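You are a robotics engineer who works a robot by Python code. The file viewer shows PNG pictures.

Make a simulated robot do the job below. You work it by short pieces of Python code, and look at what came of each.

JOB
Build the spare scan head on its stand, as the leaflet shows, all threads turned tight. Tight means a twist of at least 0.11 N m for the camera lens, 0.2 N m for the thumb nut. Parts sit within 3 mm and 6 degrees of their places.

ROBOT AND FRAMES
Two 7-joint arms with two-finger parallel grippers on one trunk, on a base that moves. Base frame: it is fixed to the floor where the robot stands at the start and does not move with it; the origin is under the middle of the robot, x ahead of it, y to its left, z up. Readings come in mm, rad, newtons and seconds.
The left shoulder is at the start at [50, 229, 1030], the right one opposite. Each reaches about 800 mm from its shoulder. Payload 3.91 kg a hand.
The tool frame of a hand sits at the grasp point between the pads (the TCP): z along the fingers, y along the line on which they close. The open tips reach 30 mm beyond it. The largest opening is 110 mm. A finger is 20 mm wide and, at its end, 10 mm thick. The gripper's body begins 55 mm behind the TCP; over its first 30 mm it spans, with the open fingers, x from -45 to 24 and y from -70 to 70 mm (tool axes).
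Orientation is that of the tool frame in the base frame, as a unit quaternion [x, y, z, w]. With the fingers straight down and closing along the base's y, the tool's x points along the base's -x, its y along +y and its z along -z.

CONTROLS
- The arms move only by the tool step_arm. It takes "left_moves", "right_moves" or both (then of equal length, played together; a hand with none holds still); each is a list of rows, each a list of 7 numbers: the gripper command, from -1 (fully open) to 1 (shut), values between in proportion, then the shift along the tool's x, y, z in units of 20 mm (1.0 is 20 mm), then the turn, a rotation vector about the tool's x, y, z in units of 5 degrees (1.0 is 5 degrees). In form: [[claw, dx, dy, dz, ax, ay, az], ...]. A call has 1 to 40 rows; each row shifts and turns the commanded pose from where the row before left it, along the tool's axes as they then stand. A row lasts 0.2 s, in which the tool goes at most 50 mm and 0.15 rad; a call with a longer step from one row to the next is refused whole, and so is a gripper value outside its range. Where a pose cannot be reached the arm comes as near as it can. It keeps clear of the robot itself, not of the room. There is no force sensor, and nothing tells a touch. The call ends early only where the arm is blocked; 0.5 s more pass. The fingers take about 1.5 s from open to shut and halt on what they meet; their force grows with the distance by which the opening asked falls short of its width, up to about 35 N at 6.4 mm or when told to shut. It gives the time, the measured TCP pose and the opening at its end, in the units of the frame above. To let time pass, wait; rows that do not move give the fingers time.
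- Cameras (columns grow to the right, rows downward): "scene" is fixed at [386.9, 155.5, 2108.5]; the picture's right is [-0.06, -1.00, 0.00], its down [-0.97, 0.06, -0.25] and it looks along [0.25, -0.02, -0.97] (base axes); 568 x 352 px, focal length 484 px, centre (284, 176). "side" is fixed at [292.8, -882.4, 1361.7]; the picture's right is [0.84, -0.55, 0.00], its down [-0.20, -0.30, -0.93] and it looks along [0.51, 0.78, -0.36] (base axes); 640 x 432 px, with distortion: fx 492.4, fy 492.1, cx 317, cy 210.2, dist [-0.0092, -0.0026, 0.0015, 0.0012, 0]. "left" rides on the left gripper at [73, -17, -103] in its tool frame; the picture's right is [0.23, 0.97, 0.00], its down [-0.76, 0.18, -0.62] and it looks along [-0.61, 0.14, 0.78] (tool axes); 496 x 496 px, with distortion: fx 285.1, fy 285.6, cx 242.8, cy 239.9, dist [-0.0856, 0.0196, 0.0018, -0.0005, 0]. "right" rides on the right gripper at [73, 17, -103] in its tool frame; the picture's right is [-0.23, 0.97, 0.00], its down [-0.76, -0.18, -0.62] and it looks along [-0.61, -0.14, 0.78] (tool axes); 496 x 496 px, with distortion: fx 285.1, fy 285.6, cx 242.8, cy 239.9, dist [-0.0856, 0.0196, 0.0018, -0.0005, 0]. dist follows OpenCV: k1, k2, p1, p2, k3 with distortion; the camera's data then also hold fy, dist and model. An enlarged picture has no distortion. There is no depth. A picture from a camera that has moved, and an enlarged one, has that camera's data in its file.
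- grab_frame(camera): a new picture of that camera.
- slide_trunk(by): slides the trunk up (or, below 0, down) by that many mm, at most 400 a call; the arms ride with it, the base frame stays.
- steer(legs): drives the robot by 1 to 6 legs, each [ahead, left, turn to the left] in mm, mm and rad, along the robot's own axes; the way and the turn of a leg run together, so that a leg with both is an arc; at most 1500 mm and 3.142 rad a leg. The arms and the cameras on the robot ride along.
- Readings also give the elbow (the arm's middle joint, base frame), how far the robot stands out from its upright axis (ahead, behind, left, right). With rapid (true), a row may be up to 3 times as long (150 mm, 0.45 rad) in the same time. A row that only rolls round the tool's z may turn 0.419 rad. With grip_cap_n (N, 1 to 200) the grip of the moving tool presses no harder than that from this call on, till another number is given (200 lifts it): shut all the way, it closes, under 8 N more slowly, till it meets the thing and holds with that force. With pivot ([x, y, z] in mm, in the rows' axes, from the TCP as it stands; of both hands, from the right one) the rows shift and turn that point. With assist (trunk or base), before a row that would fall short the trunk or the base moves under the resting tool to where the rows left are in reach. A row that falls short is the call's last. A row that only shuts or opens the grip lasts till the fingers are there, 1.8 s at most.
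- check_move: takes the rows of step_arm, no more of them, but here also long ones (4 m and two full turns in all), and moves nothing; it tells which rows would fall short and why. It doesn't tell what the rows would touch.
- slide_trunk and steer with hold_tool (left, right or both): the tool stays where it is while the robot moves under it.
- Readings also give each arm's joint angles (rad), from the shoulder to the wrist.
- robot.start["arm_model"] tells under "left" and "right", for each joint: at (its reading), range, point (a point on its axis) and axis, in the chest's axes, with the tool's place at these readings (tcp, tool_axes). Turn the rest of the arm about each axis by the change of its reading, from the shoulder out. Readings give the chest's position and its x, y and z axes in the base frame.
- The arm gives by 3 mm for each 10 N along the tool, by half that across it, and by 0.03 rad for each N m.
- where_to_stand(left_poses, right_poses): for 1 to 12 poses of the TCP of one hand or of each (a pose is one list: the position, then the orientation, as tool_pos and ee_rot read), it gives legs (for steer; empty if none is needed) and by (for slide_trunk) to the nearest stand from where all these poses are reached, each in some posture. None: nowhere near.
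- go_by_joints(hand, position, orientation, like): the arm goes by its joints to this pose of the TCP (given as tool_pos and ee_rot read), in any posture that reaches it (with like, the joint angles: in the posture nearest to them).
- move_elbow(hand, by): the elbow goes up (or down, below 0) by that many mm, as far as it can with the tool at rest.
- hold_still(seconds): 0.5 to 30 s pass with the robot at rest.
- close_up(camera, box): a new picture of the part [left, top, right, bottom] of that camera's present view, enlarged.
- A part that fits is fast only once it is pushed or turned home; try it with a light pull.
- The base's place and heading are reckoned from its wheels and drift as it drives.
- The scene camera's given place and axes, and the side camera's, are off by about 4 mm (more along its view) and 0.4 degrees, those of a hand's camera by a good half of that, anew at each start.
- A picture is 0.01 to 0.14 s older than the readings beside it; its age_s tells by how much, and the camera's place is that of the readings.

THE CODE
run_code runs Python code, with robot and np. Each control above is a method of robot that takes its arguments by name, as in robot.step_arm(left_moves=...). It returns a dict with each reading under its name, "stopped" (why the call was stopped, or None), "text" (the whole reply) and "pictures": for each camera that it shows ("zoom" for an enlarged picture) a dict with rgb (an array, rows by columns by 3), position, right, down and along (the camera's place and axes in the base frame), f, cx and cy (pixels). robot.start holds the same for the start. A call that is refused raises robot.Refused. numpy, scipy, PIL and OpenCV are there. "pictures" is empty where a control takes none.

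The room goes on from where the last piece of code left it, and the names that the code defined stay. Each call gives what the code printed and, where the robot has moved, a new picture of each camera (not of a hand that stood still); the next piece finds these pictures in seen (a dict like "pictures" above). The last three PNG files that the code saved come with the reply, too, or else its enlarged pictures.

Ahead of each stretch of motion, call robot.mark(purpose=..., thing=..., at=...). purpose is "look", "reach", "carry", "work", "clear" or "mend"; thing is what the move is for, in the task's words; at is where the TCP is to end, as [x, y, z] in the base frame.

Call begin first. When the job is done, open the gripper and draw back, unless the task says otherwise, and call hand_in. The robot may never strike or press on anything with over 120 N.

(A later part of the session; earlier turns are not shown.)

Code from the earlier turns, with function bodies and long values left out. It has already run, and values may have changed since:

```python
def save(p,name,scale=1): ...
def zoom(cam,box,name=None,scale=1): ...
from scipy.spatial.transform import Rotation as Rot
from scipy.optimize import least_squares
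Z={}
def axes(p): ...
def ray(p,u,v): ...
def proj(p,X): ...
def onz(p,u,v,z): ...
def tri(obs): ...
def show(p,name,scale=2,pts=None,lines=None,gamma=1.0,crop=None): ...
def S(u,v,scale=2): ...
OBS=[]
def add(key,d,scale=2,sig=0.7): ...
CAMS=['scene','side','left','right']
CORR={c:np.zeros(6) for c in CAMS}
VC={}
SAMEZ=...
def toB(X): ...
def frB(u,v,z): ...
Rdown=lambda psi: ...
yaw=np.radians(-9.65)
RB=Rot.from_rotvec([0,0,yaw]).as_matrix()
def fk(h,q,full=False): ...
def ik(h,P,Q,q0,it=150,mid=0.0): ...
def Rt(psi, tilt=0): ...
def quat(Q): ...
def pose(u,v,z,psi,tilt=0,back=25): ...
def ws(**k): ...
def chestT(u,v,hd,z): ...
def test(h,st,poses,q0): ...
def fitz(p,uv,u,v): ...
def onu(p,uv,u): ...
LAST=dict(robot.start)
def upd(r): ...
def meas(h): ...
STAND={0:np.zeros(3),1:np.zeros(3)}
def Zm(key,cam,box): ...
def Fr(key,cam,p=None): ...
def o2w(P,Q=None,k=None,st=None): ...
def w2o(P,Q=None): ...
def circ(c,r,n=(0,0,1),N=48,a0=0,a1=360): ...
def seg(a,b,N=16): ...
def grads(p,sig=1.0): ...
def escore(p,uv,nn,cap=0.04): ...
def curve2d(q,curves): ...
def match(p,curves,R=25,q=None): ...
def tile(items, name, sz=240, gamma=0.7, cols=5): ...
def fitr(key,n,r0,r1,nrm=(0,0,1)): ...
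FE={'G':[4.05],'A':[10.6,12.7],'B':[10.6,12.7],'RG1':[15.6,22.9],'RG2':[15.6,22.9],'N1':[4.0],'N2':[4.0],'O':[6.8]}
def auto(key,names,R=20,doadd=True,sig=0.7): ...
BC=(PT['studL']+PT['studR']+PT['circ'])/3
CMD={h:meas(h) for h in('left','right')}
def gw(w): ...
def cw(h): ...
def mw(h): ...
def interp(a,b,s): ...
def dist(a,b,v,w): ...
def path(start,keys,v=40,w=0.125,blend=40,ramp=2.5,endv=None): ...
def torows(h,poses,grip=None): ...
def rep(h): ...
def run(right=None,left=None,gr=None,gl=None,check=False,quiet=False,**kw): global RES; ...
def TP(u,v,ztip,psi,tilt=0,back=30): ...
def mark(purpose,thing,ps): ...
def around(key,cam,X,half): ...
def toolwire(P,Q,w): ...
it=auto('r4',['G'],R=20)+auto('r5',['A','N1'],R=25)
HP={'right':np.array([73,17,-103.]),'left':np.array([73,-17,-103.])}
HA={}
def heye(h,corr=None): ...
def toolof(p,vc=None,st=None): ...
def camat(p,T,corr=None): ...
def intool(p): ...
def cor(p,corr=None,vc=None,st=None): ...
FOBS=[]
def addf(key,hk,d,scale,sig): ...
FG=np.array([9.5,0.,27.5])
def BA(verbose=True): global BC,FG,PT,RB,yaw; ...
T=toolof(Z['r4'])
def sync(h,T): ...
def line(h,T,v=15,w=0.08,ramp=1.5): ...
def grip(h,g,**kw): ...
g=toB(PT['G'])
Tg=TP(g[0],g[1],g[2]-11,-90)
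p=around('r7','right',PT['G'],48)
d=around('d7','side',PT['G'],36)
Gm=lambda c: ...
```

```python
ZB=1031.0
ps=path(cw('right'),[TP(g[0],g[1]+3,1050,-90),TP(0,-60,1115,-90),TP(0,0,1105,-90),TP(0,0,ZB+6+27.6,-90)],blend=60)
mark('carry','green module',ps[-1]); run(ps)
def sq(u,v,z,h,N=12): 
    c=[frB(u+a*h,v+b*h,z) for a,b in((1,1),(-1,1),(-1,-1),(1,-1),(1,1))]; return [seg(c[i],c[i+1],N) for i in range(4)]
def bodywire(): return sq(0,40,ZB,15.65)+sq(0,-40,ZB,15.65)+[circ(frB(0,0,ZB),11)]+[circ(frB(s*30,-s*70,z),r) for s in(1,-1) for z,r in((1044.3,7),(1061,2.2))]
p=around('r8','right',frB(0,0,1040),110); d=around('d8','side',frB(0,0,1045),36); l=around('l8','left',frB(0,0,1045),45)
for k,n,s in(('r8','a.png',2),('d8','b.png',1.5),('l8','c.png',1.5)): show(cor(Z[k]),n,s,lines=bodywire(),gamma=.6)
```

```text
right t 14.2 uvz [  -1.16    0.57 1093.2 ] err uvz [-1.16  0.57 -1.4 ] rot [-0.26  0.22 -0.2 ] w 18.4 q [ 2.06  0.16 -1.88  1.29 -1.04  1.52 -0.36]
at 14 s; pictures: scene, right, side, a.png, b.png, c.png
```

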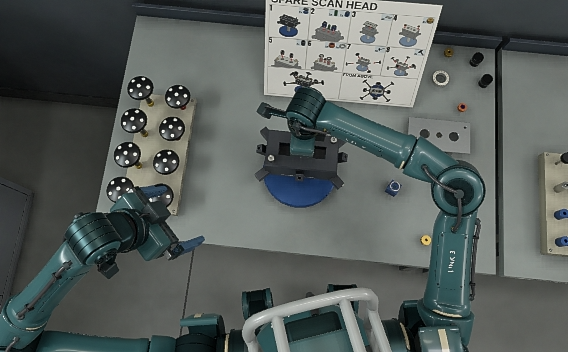

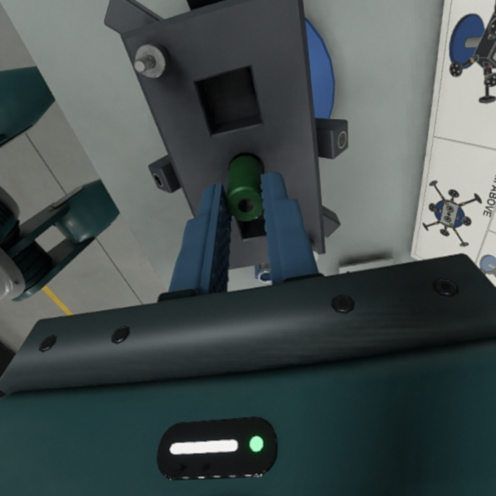

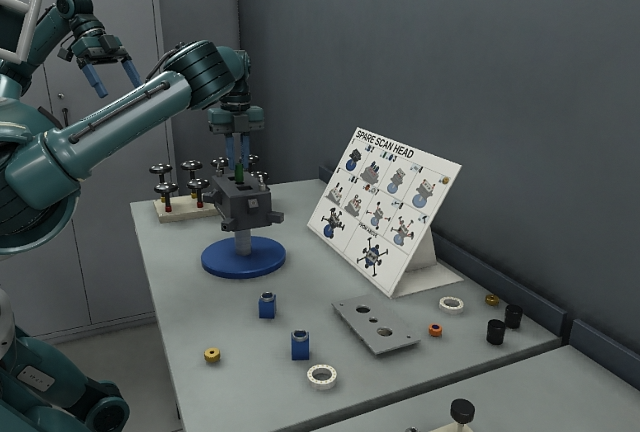

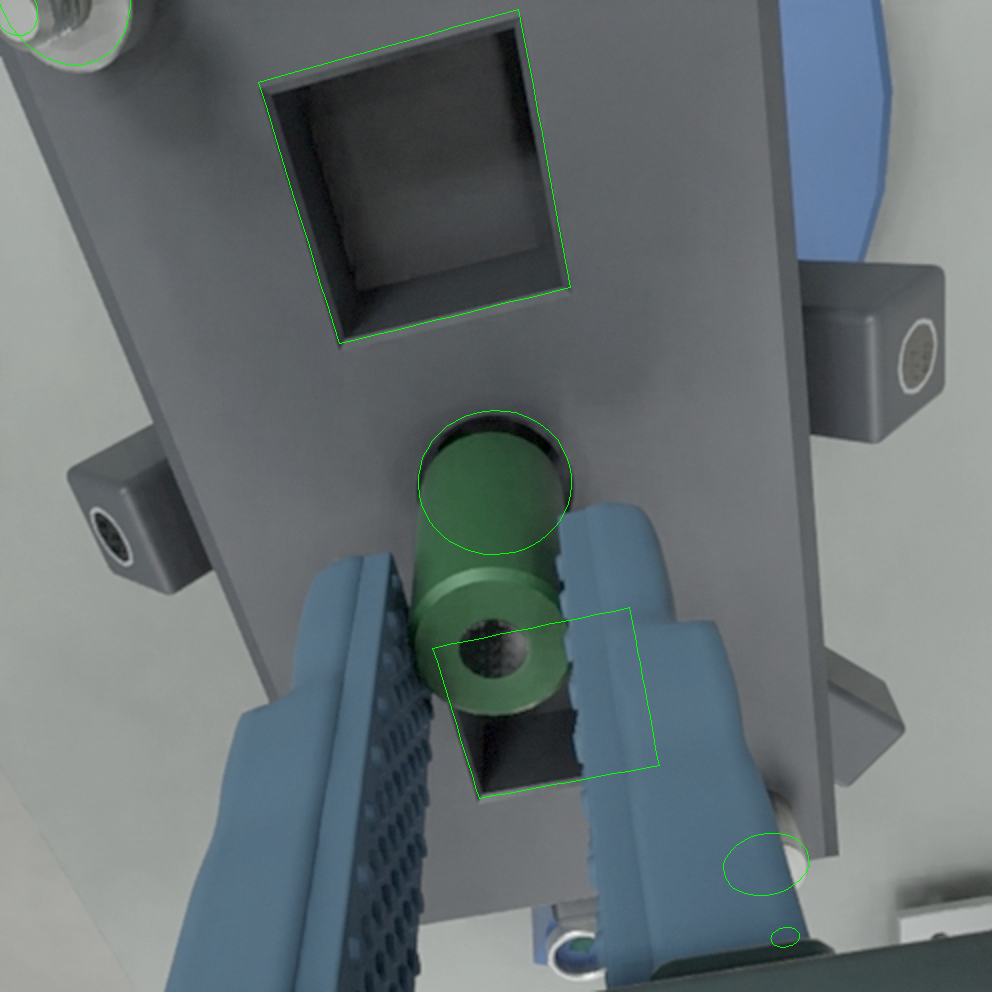

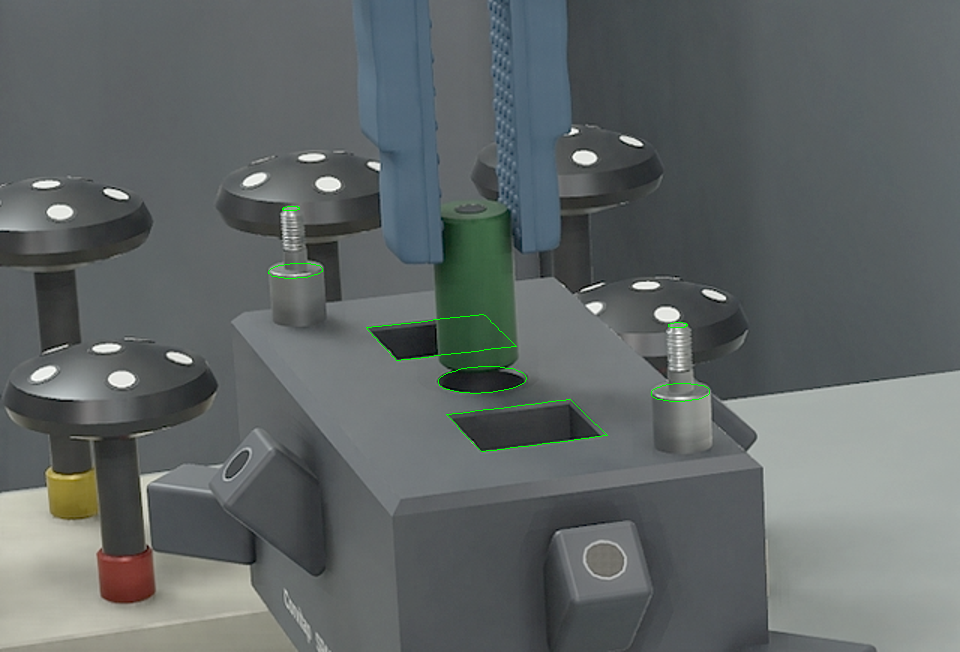

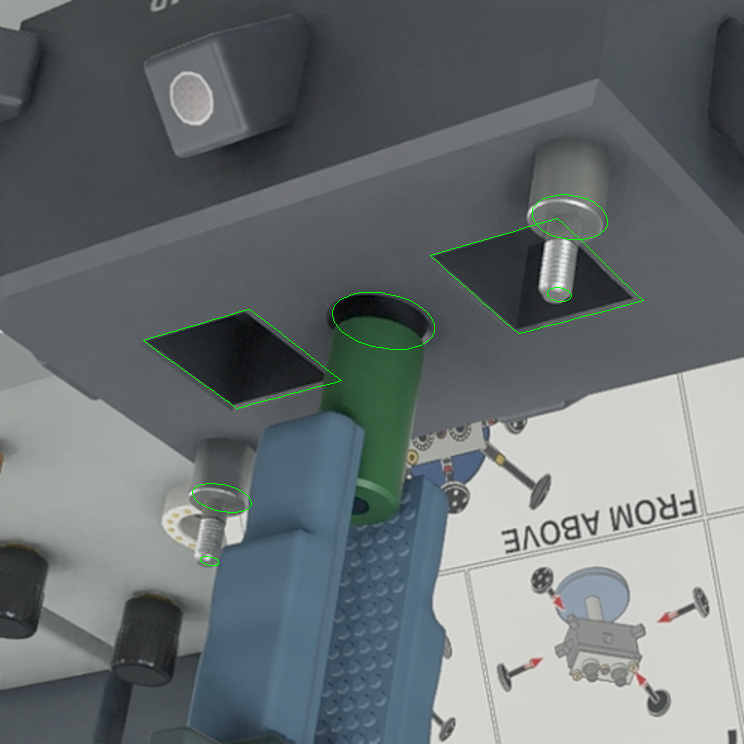

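```python
add('r8',{'sF':(111,536),'sB':(917,355),'studL':(17,13)},2,0.8)
add('r8',{'pL_nl':(261,84),'pL_fl':(519,12),'pL_fr':(570,289),'pL_nr':(340,346),'pR_nr':(480,798)},2,1.0)
add('l8',{'sF':(192,98),'studL':(556,296),'studR':(207,560),'pL_nr':(430,256),'pL_fr':(518,333),'pL_fl':(642,300),'pR_nr':(142,341),'pR_fr':(234,408),'pR_nl':(248,310)},1.5,1.0)
BA(2)
for n in PT:
    if n[0]=='p' or n in('sB','sF'): print(n,toB(PT[n]))
X,e=tri([(cor(Z['r8']),*S(494,648)),(cor(Z['d8']),*S(470,209,1.5))]); print('Gtop',toB(X),e)
T=toolof(Z['r8']); print('tool',toB(T[0]),np.degrees(Rot.from_matrix(T[1]@cw('right')[1].T).as_rotvec()@RB),'in tool',(X-T[0])@T[1])
def sil(q,c,ax,r,h0,h1):
    v=np.array(q['position'])-c; s=np.cross(ax,v); s/=np.linalg.norm(s); return [seg(c+k*r*s+h0*ax,c+k*r*s+h1*ax) for k in(1,-1)]
up=np.array([0,0,1.])
it=[]
for k in('r8','d8','l8'):
    q=cor(Z[k]); cs=[circ(X,4.05),circ(X-37.6*up,9.8)]+sil(q,X,up,9.8,-1,-37.6)
    U=curve2d(q,cs)[0]; it.append((Z[k],k,[U],(U.max(0)+U.min(0))/2,(U.max(0)-U.min(0)).max()*.6))
tile(it,'a.png',420,.6)
```

```text
cost 37.8 177 FG [ 9.44  0.76 28.83]
scene [ 0.31  3.35 -3.33] [-0.02  0.02  0.05] 
side [-1.8  -0.12 -5.47] [ 0.25  0.17 -0.03] 
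left [ 1.32  0.32 -0.97] [-0.04  0.1  -0.01] [  73.64  -15.8  -103.96]
right [-1.25 -0.29  0.35] [-0.03 -0.06 -0.01] [  73.29   15.78 -102.54]
left0 [-0.13  0.17  0.27] [-0.    0.01 -0.03]
left14.2 [ 0.12  0.05 -0.11] [-0.01 -0.02  0.  ]
left4.4 [ 0.11 -0.04 -0.05] [0.01 0.   0.05]
right0 [ 0.43 -0.16  0.22] [-0.08 -0.05  0.05]
right14.2 [-0.04  0.22  0.05] [-0.01 -0.    0.  ]
right4.4 [-0.11 -0.48 -0.43] [0.01 0.04 0.02]
right8.9 [-0.08  0.23  0.01] [-0.01 -0.03 -0.07]
stand 1 [-3.2  -3.33] -0.039684158742193026
sF [ -62.94   -0.11 1017.37]
pL_nl [ -15.49   55.65 1030.29]
pL_fl [  15.66   55.74 1030.85]
pL_fr [  15.45   24.68 1031.28]
pL_nr [ -15.6    24.5  1031.12]
pR_nl [ -15.24  -24.57 1030.87]
pR_fl [  15.74  -24.58 1030.9 ]
pR_fr [  14.91  -55.27 1031.56]
pR_nr [ -15.61  -55.4  1031.15]
sB [  62.37    0.08 1018.21]
Gtop [  -0.41    0.72 1075.16] [0.11, 0.11]
tool [  -0.32    0.8  1093.77] [-0.21  0.22 -0.2 ] in tool [-0.01 -0.02 18.61]
at 14 s; pictures: a.png
```

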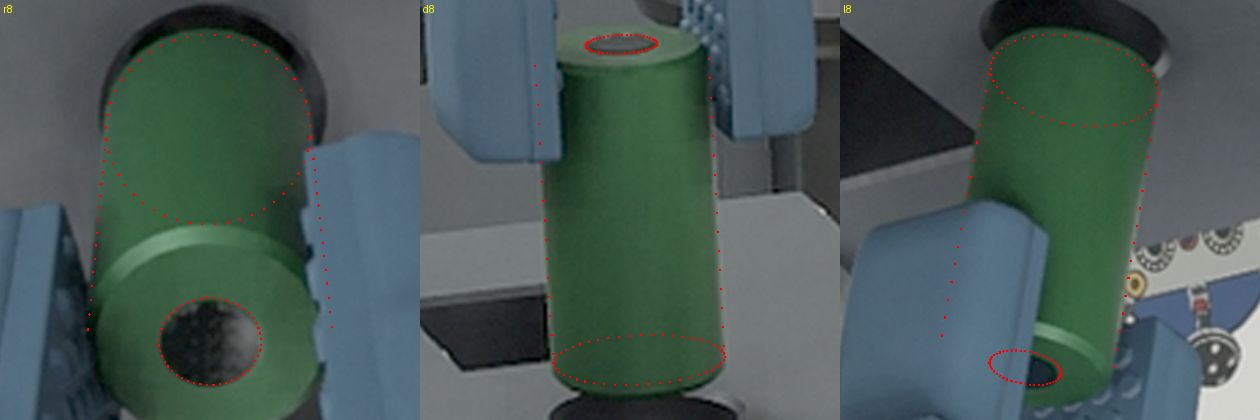

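```python
sync('right',T)
ps=path(cw('right'),[TP(0.1,0.05,1060.5,-90),TP(0.1,0.05,1032.3,-90)],v=6,blend=2,ramp=1.5)
mark('carry','green module',ps[-1]); run(ps)
p=around('r9','right',frB(0,0,1040),110); d=around('d9','side',frB(0,0,1045),36)
Gw=lambda z:[circ(frB(0,0,z),4.05),circ(frB(0,0,z-1),9.8)]
for k,n,s in(('r9','a.png',1.5),('d9','b.png',1.5)): show(cor(Z[k]),n,s,lines=bodywire()+Gw(1044),gamma=.6)
```

```text
right t 15.7 uvz [   0.03   -0.51 1062.9 ] err uvz [-0.07 -0.56  0.6 ] rot [-0.26  0.22  0.37] w 18.4 q [ 2.02  0.17 -1.9   1.33 -1.08  1.46 -0.35]
at 16 s; pictures: scene, right, side, a.png, b.png
```

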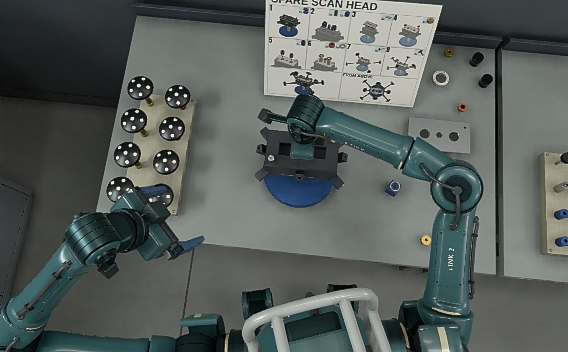

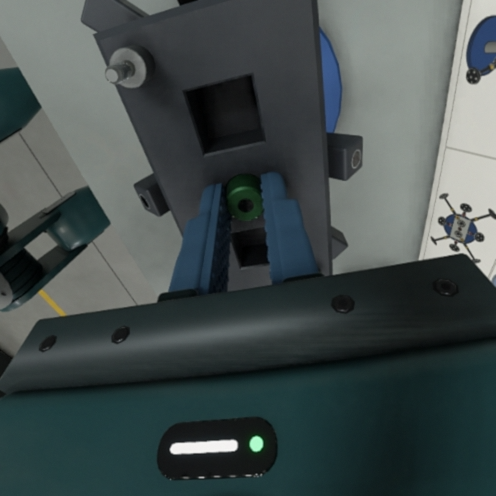

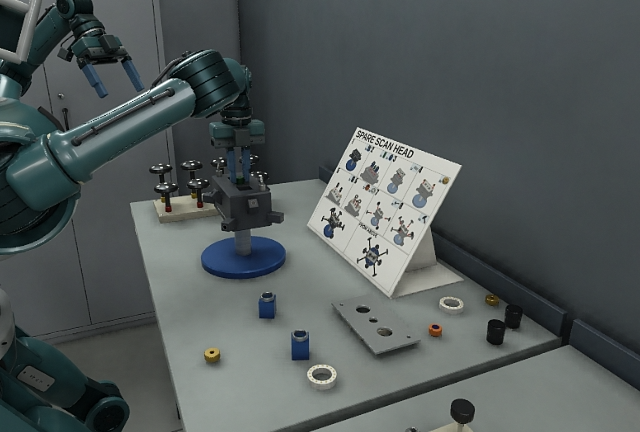

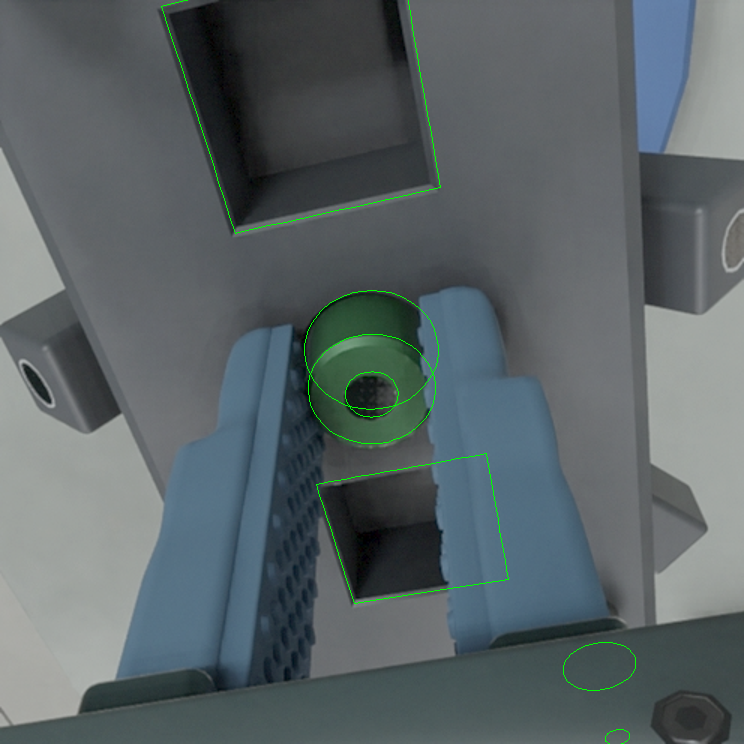

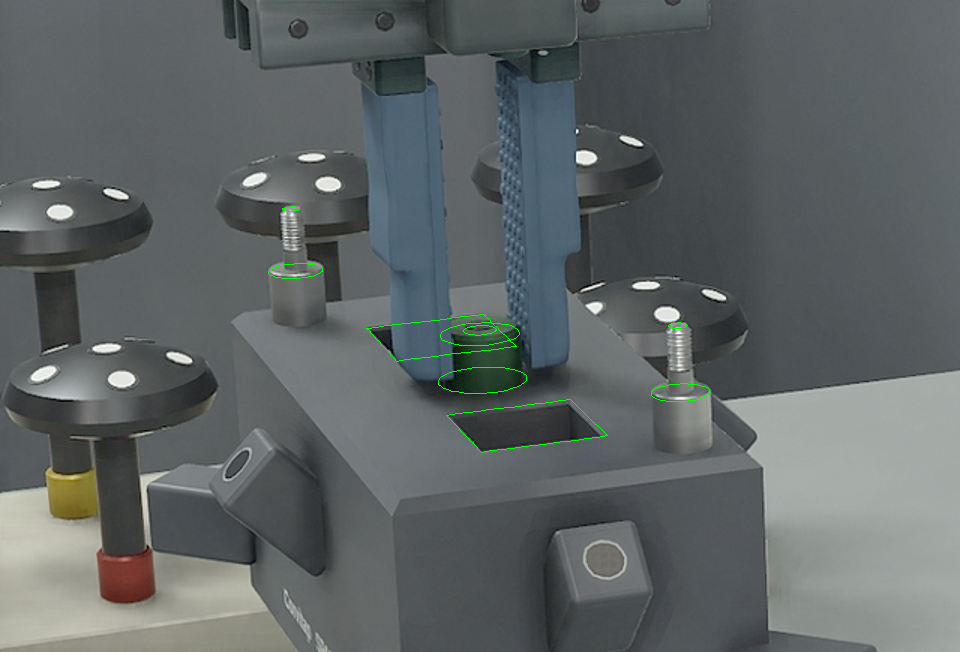

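```python
def zfit(key,u,v,z0,radii,R=6):
    p=Z[key]; q=cor(p); d,s=match(p,[circ(frB(u,v,z0),r) for r in radii],R); c=proj(q,frB(u,v,z0))[0]+d
    o,dd=ray(q,*c); o=toB(o); dd=dd@RB; t=((u-o[0])*dd[0]+(v-o[1])*dd[1])/(dd[0]**2+dd[1]**2); return o+t*dd,round(s,2)
print(zfit('d9',0,0,1044.5,[4.05]))
Tn=TP(0.1,0.05,1029.3,-90); mark('work','green module',Tn); run(line('right',Tn,v=2,ramp=0))
d=around('d10','side',frB(0,0,1045),36); print(zfit('d10',0,0,1044.5,[4.05]))
show(cor(d),'a.png',3,lines=Gw(1044),gamma=.6,crop=(240,170,400,280))
```

```text
(array([   0.15,   -0.04, 1045.23]), np.float64(0.49))
right t 16.3 uvz [  -0.15   -0.64 1062.9 ] err uvz [-0.25 -0.69  3.6 ] rot [-0.18  0.15  0.28] w 18.4 q [ 2.02  0.17 -1.9   1.33 -1.08  1.46 -0.35]
(array([   0.2 ,   -0.05, 1044.8 ]), np.float64(0.45))
at 16 s; pictures: scene, side, a.png
```

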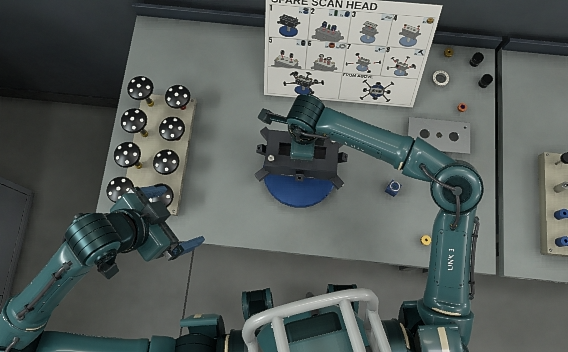

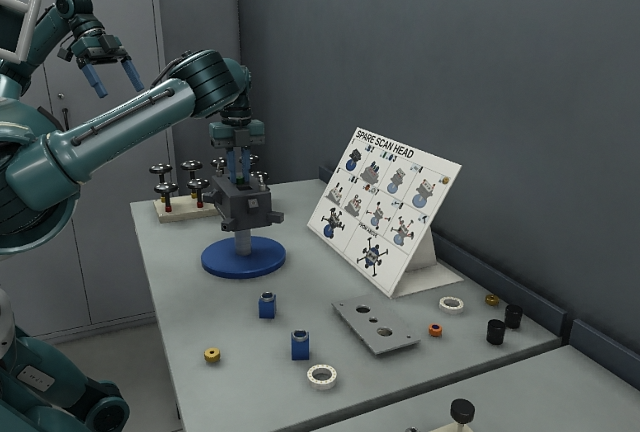

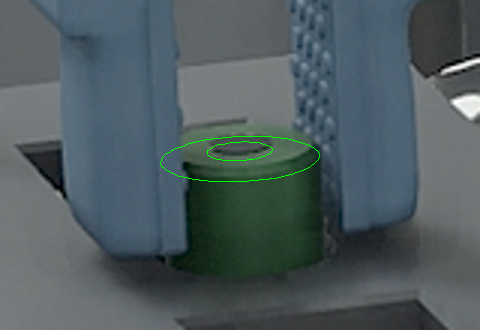

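```python
def sqyaw(n):
    c=[toB(PT[n+'_t'+k]) for k in 'nrfl']; a=[]
    for i in range(4):
        d=c[(i+1)%4]-c[i]; a.append((np.degrees(np.arctan2(d[1],d[0]))+45)%90-45)
    return np.mean(a),np.array(a),np.mean(c,0),np.array([np.linalg.norm(c[(i+1)%4]-c[i]) for i in range(4)])
print(sqyaw('A'),sqyaw('B'))
def shift(T,du=0,dv=0,dz=0): return (T[0]+RB@np.array([du,dv,dz],float),T[1])
def release(h,w,ease,thing,away):
    T=cw(h); T1=(T[0]+np.array(ease,float),T[1]); mark('clear',thing,away)
    return T1
a=toB(PT['A']); ya=sqyaw('A')[0]
T1=shift(cw('right'),dz=3.3); T2=shift(T1,dz=50)
mark('clear','green module',T2)
run([T1,T1],gr=[1,gw(46)],quiet=True)
ps=path(cw('right'),[shift(T1,dz=55),TP(a[0],a[1]+20,1085,-90+ya*0.7),TP(a[0],a[1],980,-90+ya),TP(a[0],a[1],897,-90+ya)],blend=50)
mark('reach','camera module',ps[-1]); run(ps)
def camwire(c,yw,H=34.8):
    R=RB@Rot.from_euler('z',yw,degrees=True).as_matrix(); k=[np.array([s*14.4,t*14.4,-6.2]) for s,t in((1,1),(-1,1),(-1,-1),(1,-1),(1,1))]
    top=[seg(c+R@k[i],c+R@k[i+1],10) for i in range(4)]; dz=np.array([0,0,H])
    return [circ(c,10.6),circ(c,12.7)]+top+[t-dz for t in top]+[seg(t[0],t[0]-dz) for t in top]
p=around('r10','right',PT['A']-[0,0,10],70)
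show(cor(p),'a.png',1.5,lines=camwire(PT['A'],ya),gamma=.7)
```

```text
(np.float64(-26.759964414600006), array([-27.27, -26.65, -26.49, -26.64]), array([ -23.8 , -251.33,  877.14]), array([28.73, 28.88, 28.73, 28.49])) (np.float64(-21.25917819720884), array([-21.98, -20.68, -21.9 , -20.48]), array([ -12.89, -390.96,  877.05]), array([28.73, 29.08, 28.84, 29.04]))
right t 20.5 uvz [ -24.13 -250.15  926.  ] err uvz [-0.22  0.92 -1.  ] rot [0.   0.   0.53] w 46.4 q [ 1.93  0.93 -2.15  1.94 -1.47  1.23 -0.01]
at 20 s; pictures: scene, right, side, a.png
```

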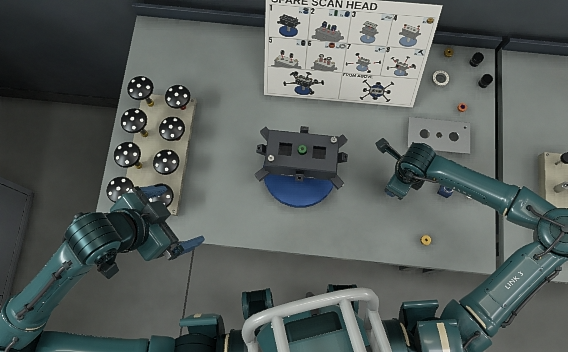

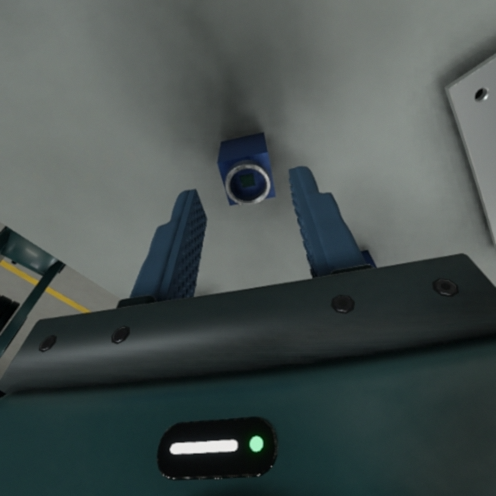

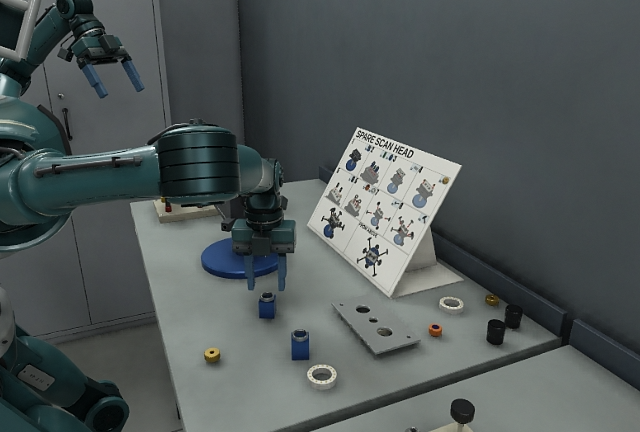

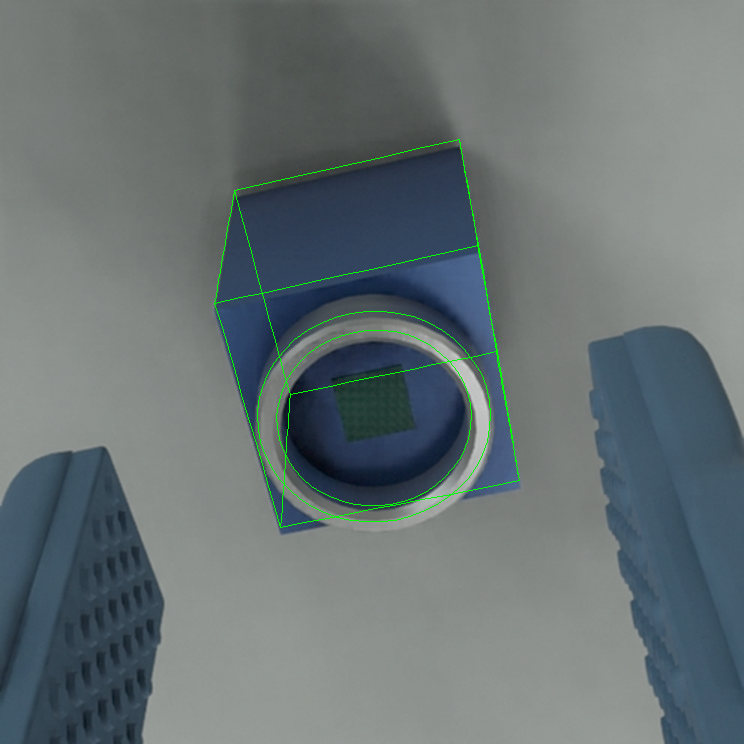

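```python
def loc1(key,curves,c,R=15,zw=0.5):
    # shift the tool position so that the model lands on the picture; least change, z trusted more
    p=Z[key]; q=cor(p); d,s=match(p,curves,R); o,dd=ray(q,*(proj(q,c)[0]+d))
    M=np.eye(3)-np.outer(dd,dd); W=np.diag([1,1,zw**2]); e=M@(np.array(c)-o)
    dx=W@M@np.linalg.pinv(M@W@M)@e
    v=VC.get(p['pose'],np.zeros(6)).copy(); v[:3]+=dx; VC[p['pose']]=v
    T=toolof(p); print('loc',key,d,round(s,2),'shift',dx@RB,'tool',toB(T[0]),'cmd',toB(cw(p['cam'])[0])); return T
T=loc1('r10',camwire(PT['A'],ya)[1:7],PT['A']-[0,0,6])
sync('right',(T[0],cw('right')[1]))
Tg=TP(a[0],a[1],877.1-11.3,-90+ya); mark('reach','camera module',Tg)
run(line('right',Tg,v=14),quiet=True); grip('right',1)
ps=path(cw('right'),[TP(a[0],a[1]+3,1050,-90+ya*.5),TP(0,-60,1115,-90),TP(0,40,1110,-90),TP(0,40,ZB+6+23.5,-90)],blend=60)
if 24<LAST['right_width']<31:
    mark('carry','camera module',ps[-1]); run(ps)
    p=around('r11','right',frB(0,40,1040),100); d=around('d11','side',frB(0,20,1045),36); l=around('l11','left',frB(0,20,1045),45)
    c=frB(0,40,ZB+6+41)
    for k,n,s in(('r11','a.png',2),('d11','b.png',1.5),('l11','c.png',1.5)): show(cor(Z[k]),n,s,lines=bodywire()[:4]+camwire(c,0),gamma=.6)
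```

```text
loc r10 [-0.7  4.8] 0.45 shift [ 0.62  0.57 -0.1 ] tool [ -23.7  -248.93  926.11] cmd [ -23.91 -251.07  927.  ]
right t 22.4 uvz [ -24.05 -251.86  896.7 ] err uvz [-0.14 -0.79  0.9 ] rot [0.   0.   0.53] w 28.0 q [ 1.87  0.92 -2.17  1.92 -1.52  1.18 -0.01]
right t 26.1 uvz [  -1.31   38.51 1092.1 ] err uvz [-1.31 -1.49  1.6 ] rot [ 0.09 -0.07  0.28] w 28.0 q [ 2.03  0.04 -1.84  1.16 -1.05  1.54 -0.36]
at 26 s; pictures: scene, right, side, a.png, b.png, c.png
```

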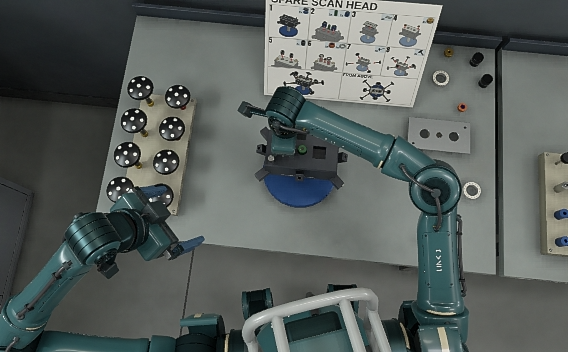

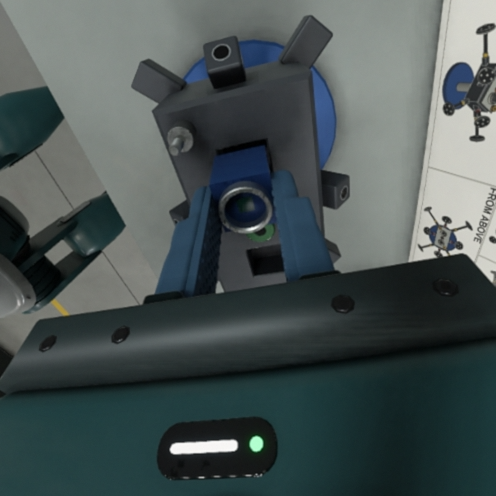

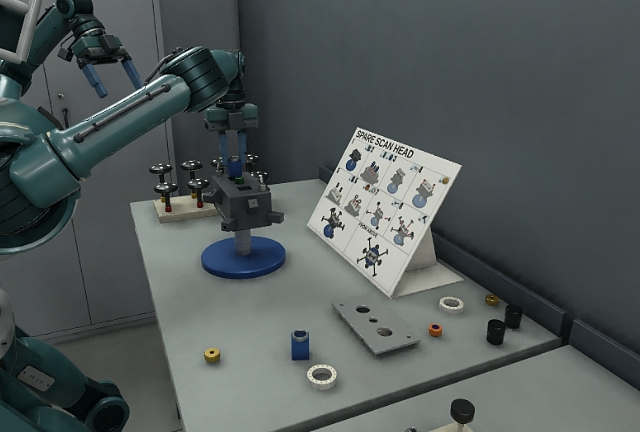

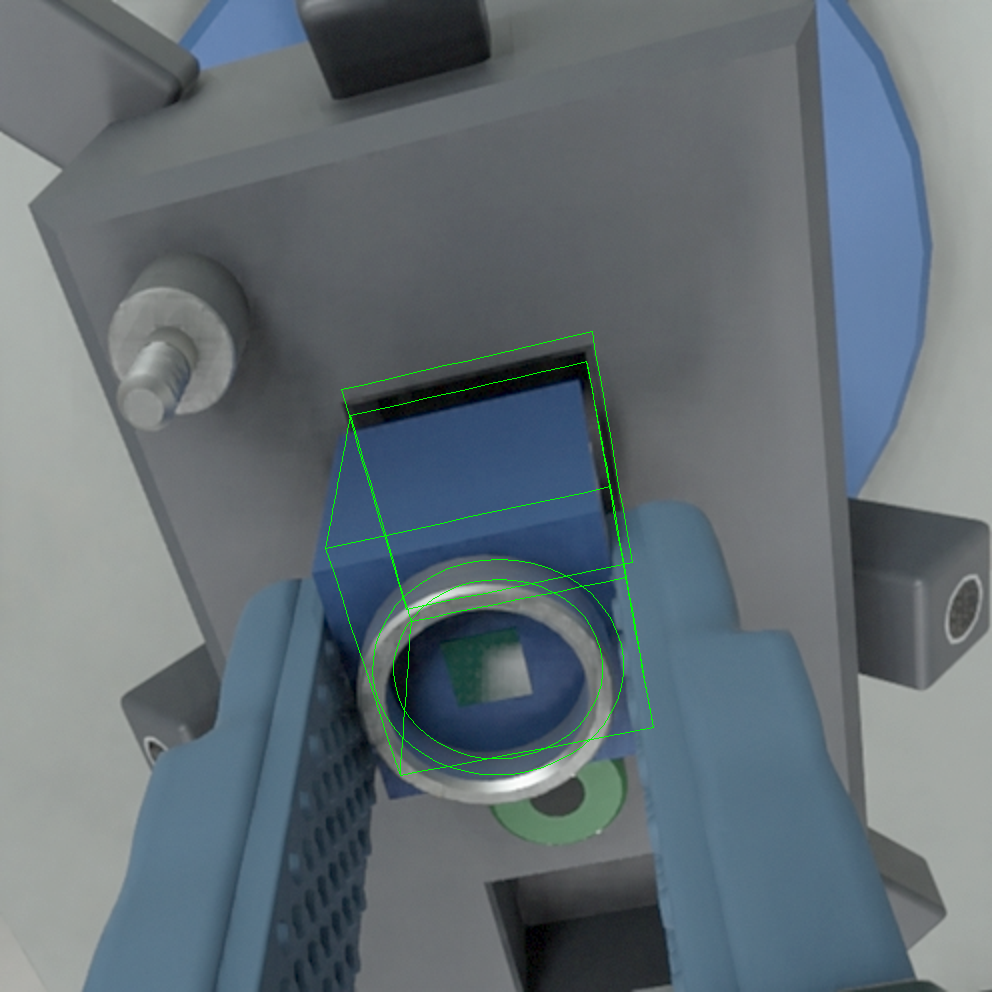

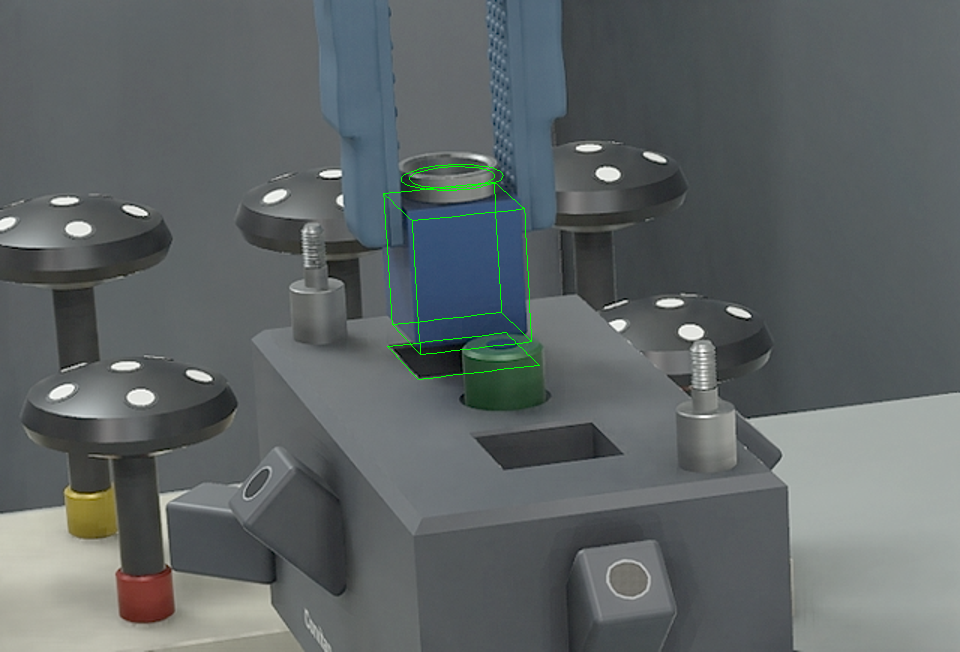

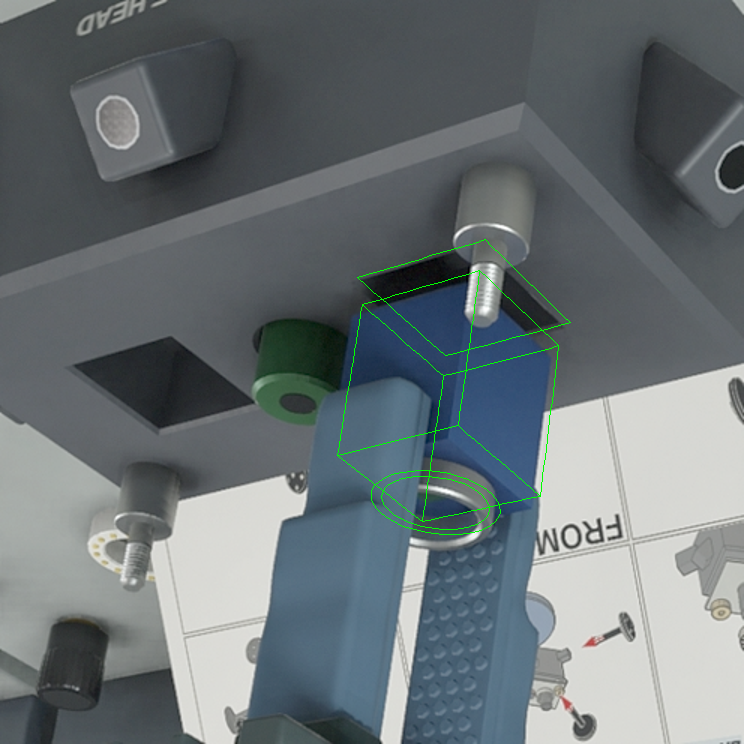

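```python
from scipy.optimize import minimize
def rect(u,v,z,a,b,N=16):
    c=[frB(u+i*a,v+j*b,z) for i,j in((1,1),(-1,1),(-1,-1),(1,-1),(1,1))]; return [seg(c[i],c[i+1],N) for i in range(4)]
def sockring(n,r=5.2):
    d={'sF':(-1,0),'sB':(1,0),'sL':(0,1),'sR':(0,-1)}[n]; return circ(PT[n],r,RB@np.array([d[0],d[1],1.]),32)
def static(): return rect(0,0,ZB,82,42,24)+rect(0,0,ZB-3,85,45,24)+sq(0,40,ZB,15.65)+sq(0,-40,ZB,15.65)+[circ(frB(s*30,-s*70,1045),6.4,N=32) for s in(1,-1)]+[circ(frB(0,0,1044.9),4.05,N=32)]
def inimg(p,U,m=4): return (U[:,0]>m)&(U[:,1]>m)&(U[:,0]<p['rgb'].shape[1]-m)&(U[:,1]<p['rgb'].shape[0]-m)
def match(p,curves,R=25,q=None):
    q=cor(p) if q is None else q; U,N=curve2d(q,curves); k=inimg(p,U); U=U[k];N=N[k]; best=np.zeros(2)
    for rr,st in((R,1.0),(1.0,0.1)):
        g=np.arange(-rr,rr+1e-6,st); D=np.array(np.meshgrid(g,g)).reshape(2,-1).T+best
        s=escore(p,U[None]+D[:,None],N[None]); best=D[s.argmax()]
    return best,s.max()
def fitobj(keys,model,x0,steps,span=3,qs=None):
    qs={k:cor(Z[k]) for k in keys} if qs is None else qs
    def f(x):
        t=0
        for k in keys:
            U,N=curve2d(qs[k],model(x,qs[k])); m=inimg(Z[k],U); t+=escore(Z[k],U[m][None],N[m][None])[0]
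        return -t
    x0=np.array(x0,float); steps=np.array(steps,float); best=(f(x0),x0); rng=np.random.default_rng(0)
    C=sorted([(f(x),tuple(x)) for x in x0+steps*span*rng.uniform(-1,1,(250,len(x0)))]+[(best[0],tuple(x0))])[:4]
    for _,x in C:
        x=np.array(x); r=minimize(f,x,method='Nelder-Mead',options=dict(initial_simplex=np.vstack([x,x+np.diag(steps*.5)]),xatol=.02,fatol=1e-4,maxfev=300))
        if r.fun<best[0]: best=(r.fun,r.x)
    return best[1],-best[0]/len(keys)
def tiles(keys,model,x,name='a.png',sz=400,pad=.62,gamma=.6):
    it=[]
    for k in keys:
        q=cor(Z[k]); U=curve2d(q,model(x,q))[0]; it.append((Z[k],k,[U],(U.max(0)+U.min(0))/2,(U.max(0)-U.min(0)).max()*pad))
    tile(it,name,sz,gamma)
def cammodel(x,q):
    c=frB(*x[:3]); W=camwire(c,x[3]); R=RB@Rot.from_euler('z',x[3],degrees=True).as_matrix(); v=(np.array(q['position'])-c)@R
    vis=[v[1]>14.4,v[0]<-14.4,v[1]<-14.4,v[0]>14.4]
    return [circ(c,10.9),circ(c,12.6)]+W[2:6]+[W[6+i] for i in range(4) if vis[i]]+[W[10+i] for i in range(4) if vis[i] or vis[i-1]]
for k in('r11','l11'): T=loc1(k,static(),frB(0,40,ZB),8,1.0)
show(cor(Z['r11']),'b.png',1.3,lines=static(),gamma=.6)
ks=['r11','d11','l11']; x,s=fitobj(ks,cammodel,[-1,38.5,1080,0],[.6,.6,.6,.5]); print(x,s); tiles(ks,cammodel,x)
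```

```text
loc r11 [-0.   3.8] 0.23 shift [ 0.19  0.84 -0.39] tool [  -1.23   39.19 1092.7 ] cmd [   0.    40.  1090.5]
loc l11 [-3.4  3. ] 0.28 shift [ 0.13  1.05 -0.87] tool [-220.62  224.4  1239.05] cmd [-221.37  223.63 1240.  ]
[  -1.21   39.95 1081.33   -0.74] 0.3776842760178602
at 26 s; pictures: b.png, a.png
```

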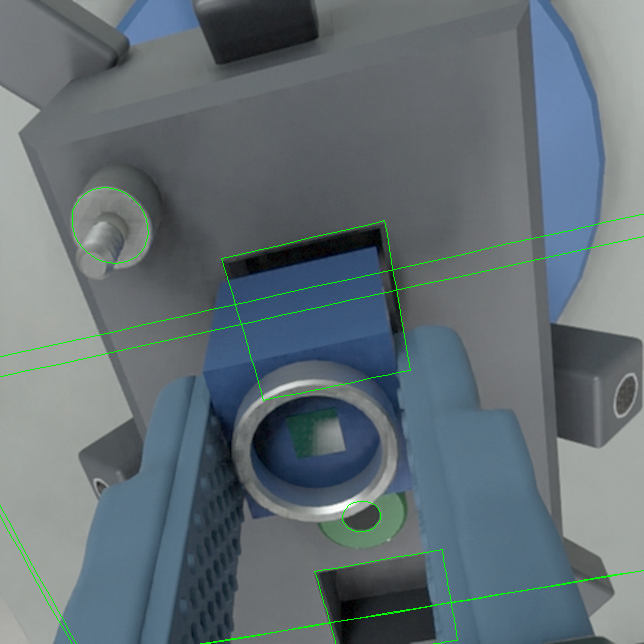

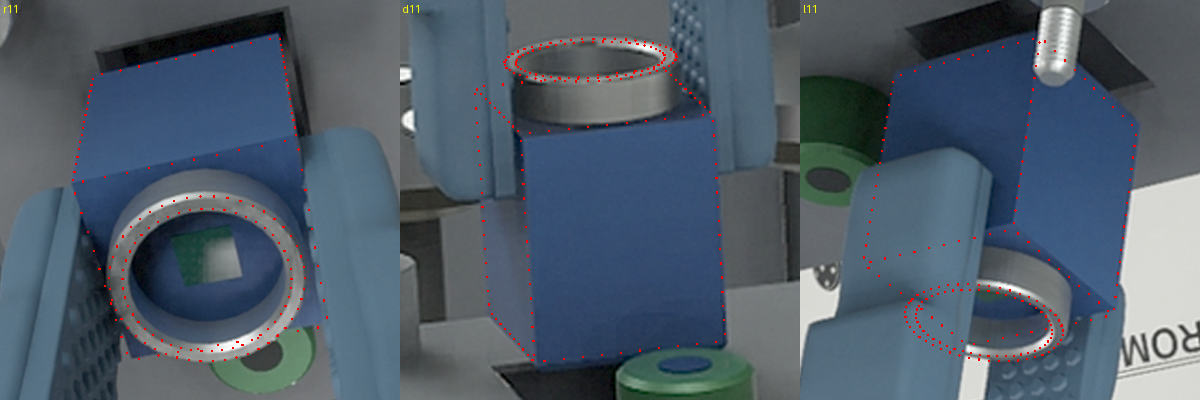

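```python
def static(): return rect(0,0,ZB,42,82,24)+rect(0,0,ZB-3,45,85,24)+sq(0,40,ZB,15.65)+sq(0,-40,ZB,15.65)+[circ(frB(s*30,-s*70,1045),6.4,N=32) for s in(1,-1)]+[circ(frB(0,0,1044.9),4.05,N=32)]
def turn(T,deg,c=None):
    R=Rot.from_euler('z',deg,degrees=True).as_matrix(); c=T[0] if c is None else c; return (c+R@(T[0]-c),R@T[1])
T=toolof(Z['r11']); sync('right',(T[0],cw('right')[1]))
T1=turn(shift(cw('right'),1.2,0.05,-4.5),0.3); T2=shift(T1,dz=-(1081.33-1051-4.5)-2.5)
mark('carry','camera module',T2); run(path(cw('right'),[T1,T2],v=6,blend=2,ramp=1.5))
d=around('d12','side',frB(0,20,1045),36); x,s=fitobj(['d12'],lambda x,q:cammodel([x[0],40,x[1],0],q)[:6],[0,1051],[.5,.7]); print(x,s)
show(cor(d),'a.png',3,lines=cammodel([x[0],40,x[1],0],cor(d))[:6],gamma=.6,crop=(220,130,420,280))
```

```text
right t 27.7 uvz [  -0.09   38.52 1063.7 ] err uvz [-0.06 -0.72  3.83] rot [ 0.26 -0.22  0.14] w 28.0 q [ 1.98  0.06 -1.86  1.2  -1.09  1.48 -0.35]
[   0.41 1052.46] 0.4731874463034907
at 28 s; pictures: scene, right, side, a.png
```

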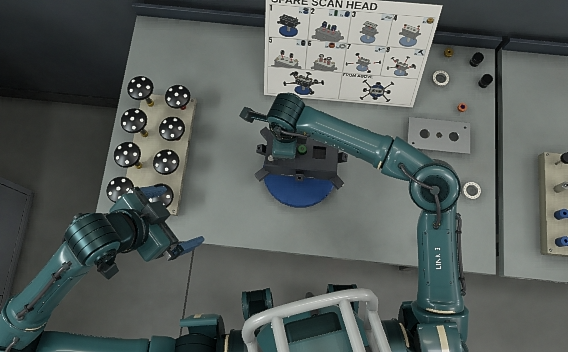

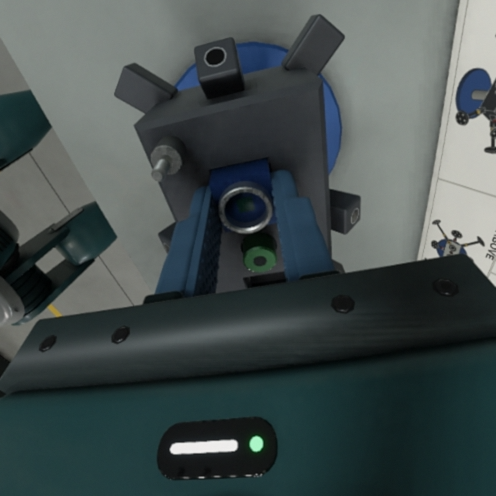

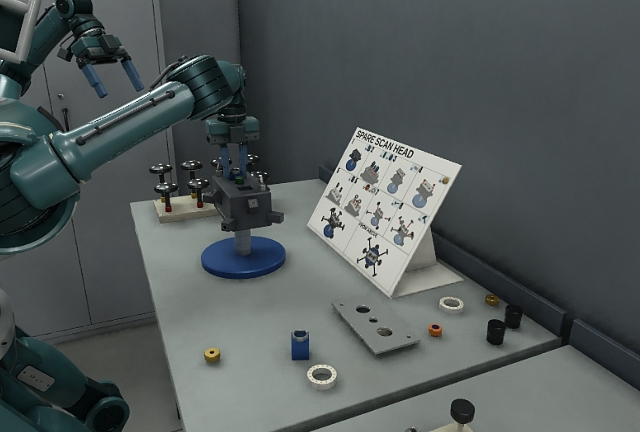

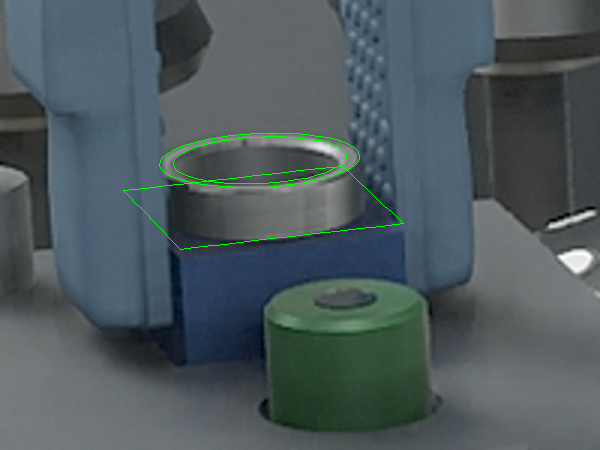

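```python
def onv(p,uv,v,s=2):
    o,d=ray(cor(p),*S(*uv,s)); o=toB(o); d=d@RB; return o+d*(v-o[1])/d[1]
show(Z['r8'],'a.png',5,gamma=.35,crop=(120,0,300,190))
show(Z['l4'],'b.png',8,gamma=.4,crop=(105,160,205,280))
p=Zm('r12','right',[190,140,300,280]); show(p,'c.png',2,gamma=.5)
```

```text
at 28 s; pictures: a.png, b.png, c.png
```

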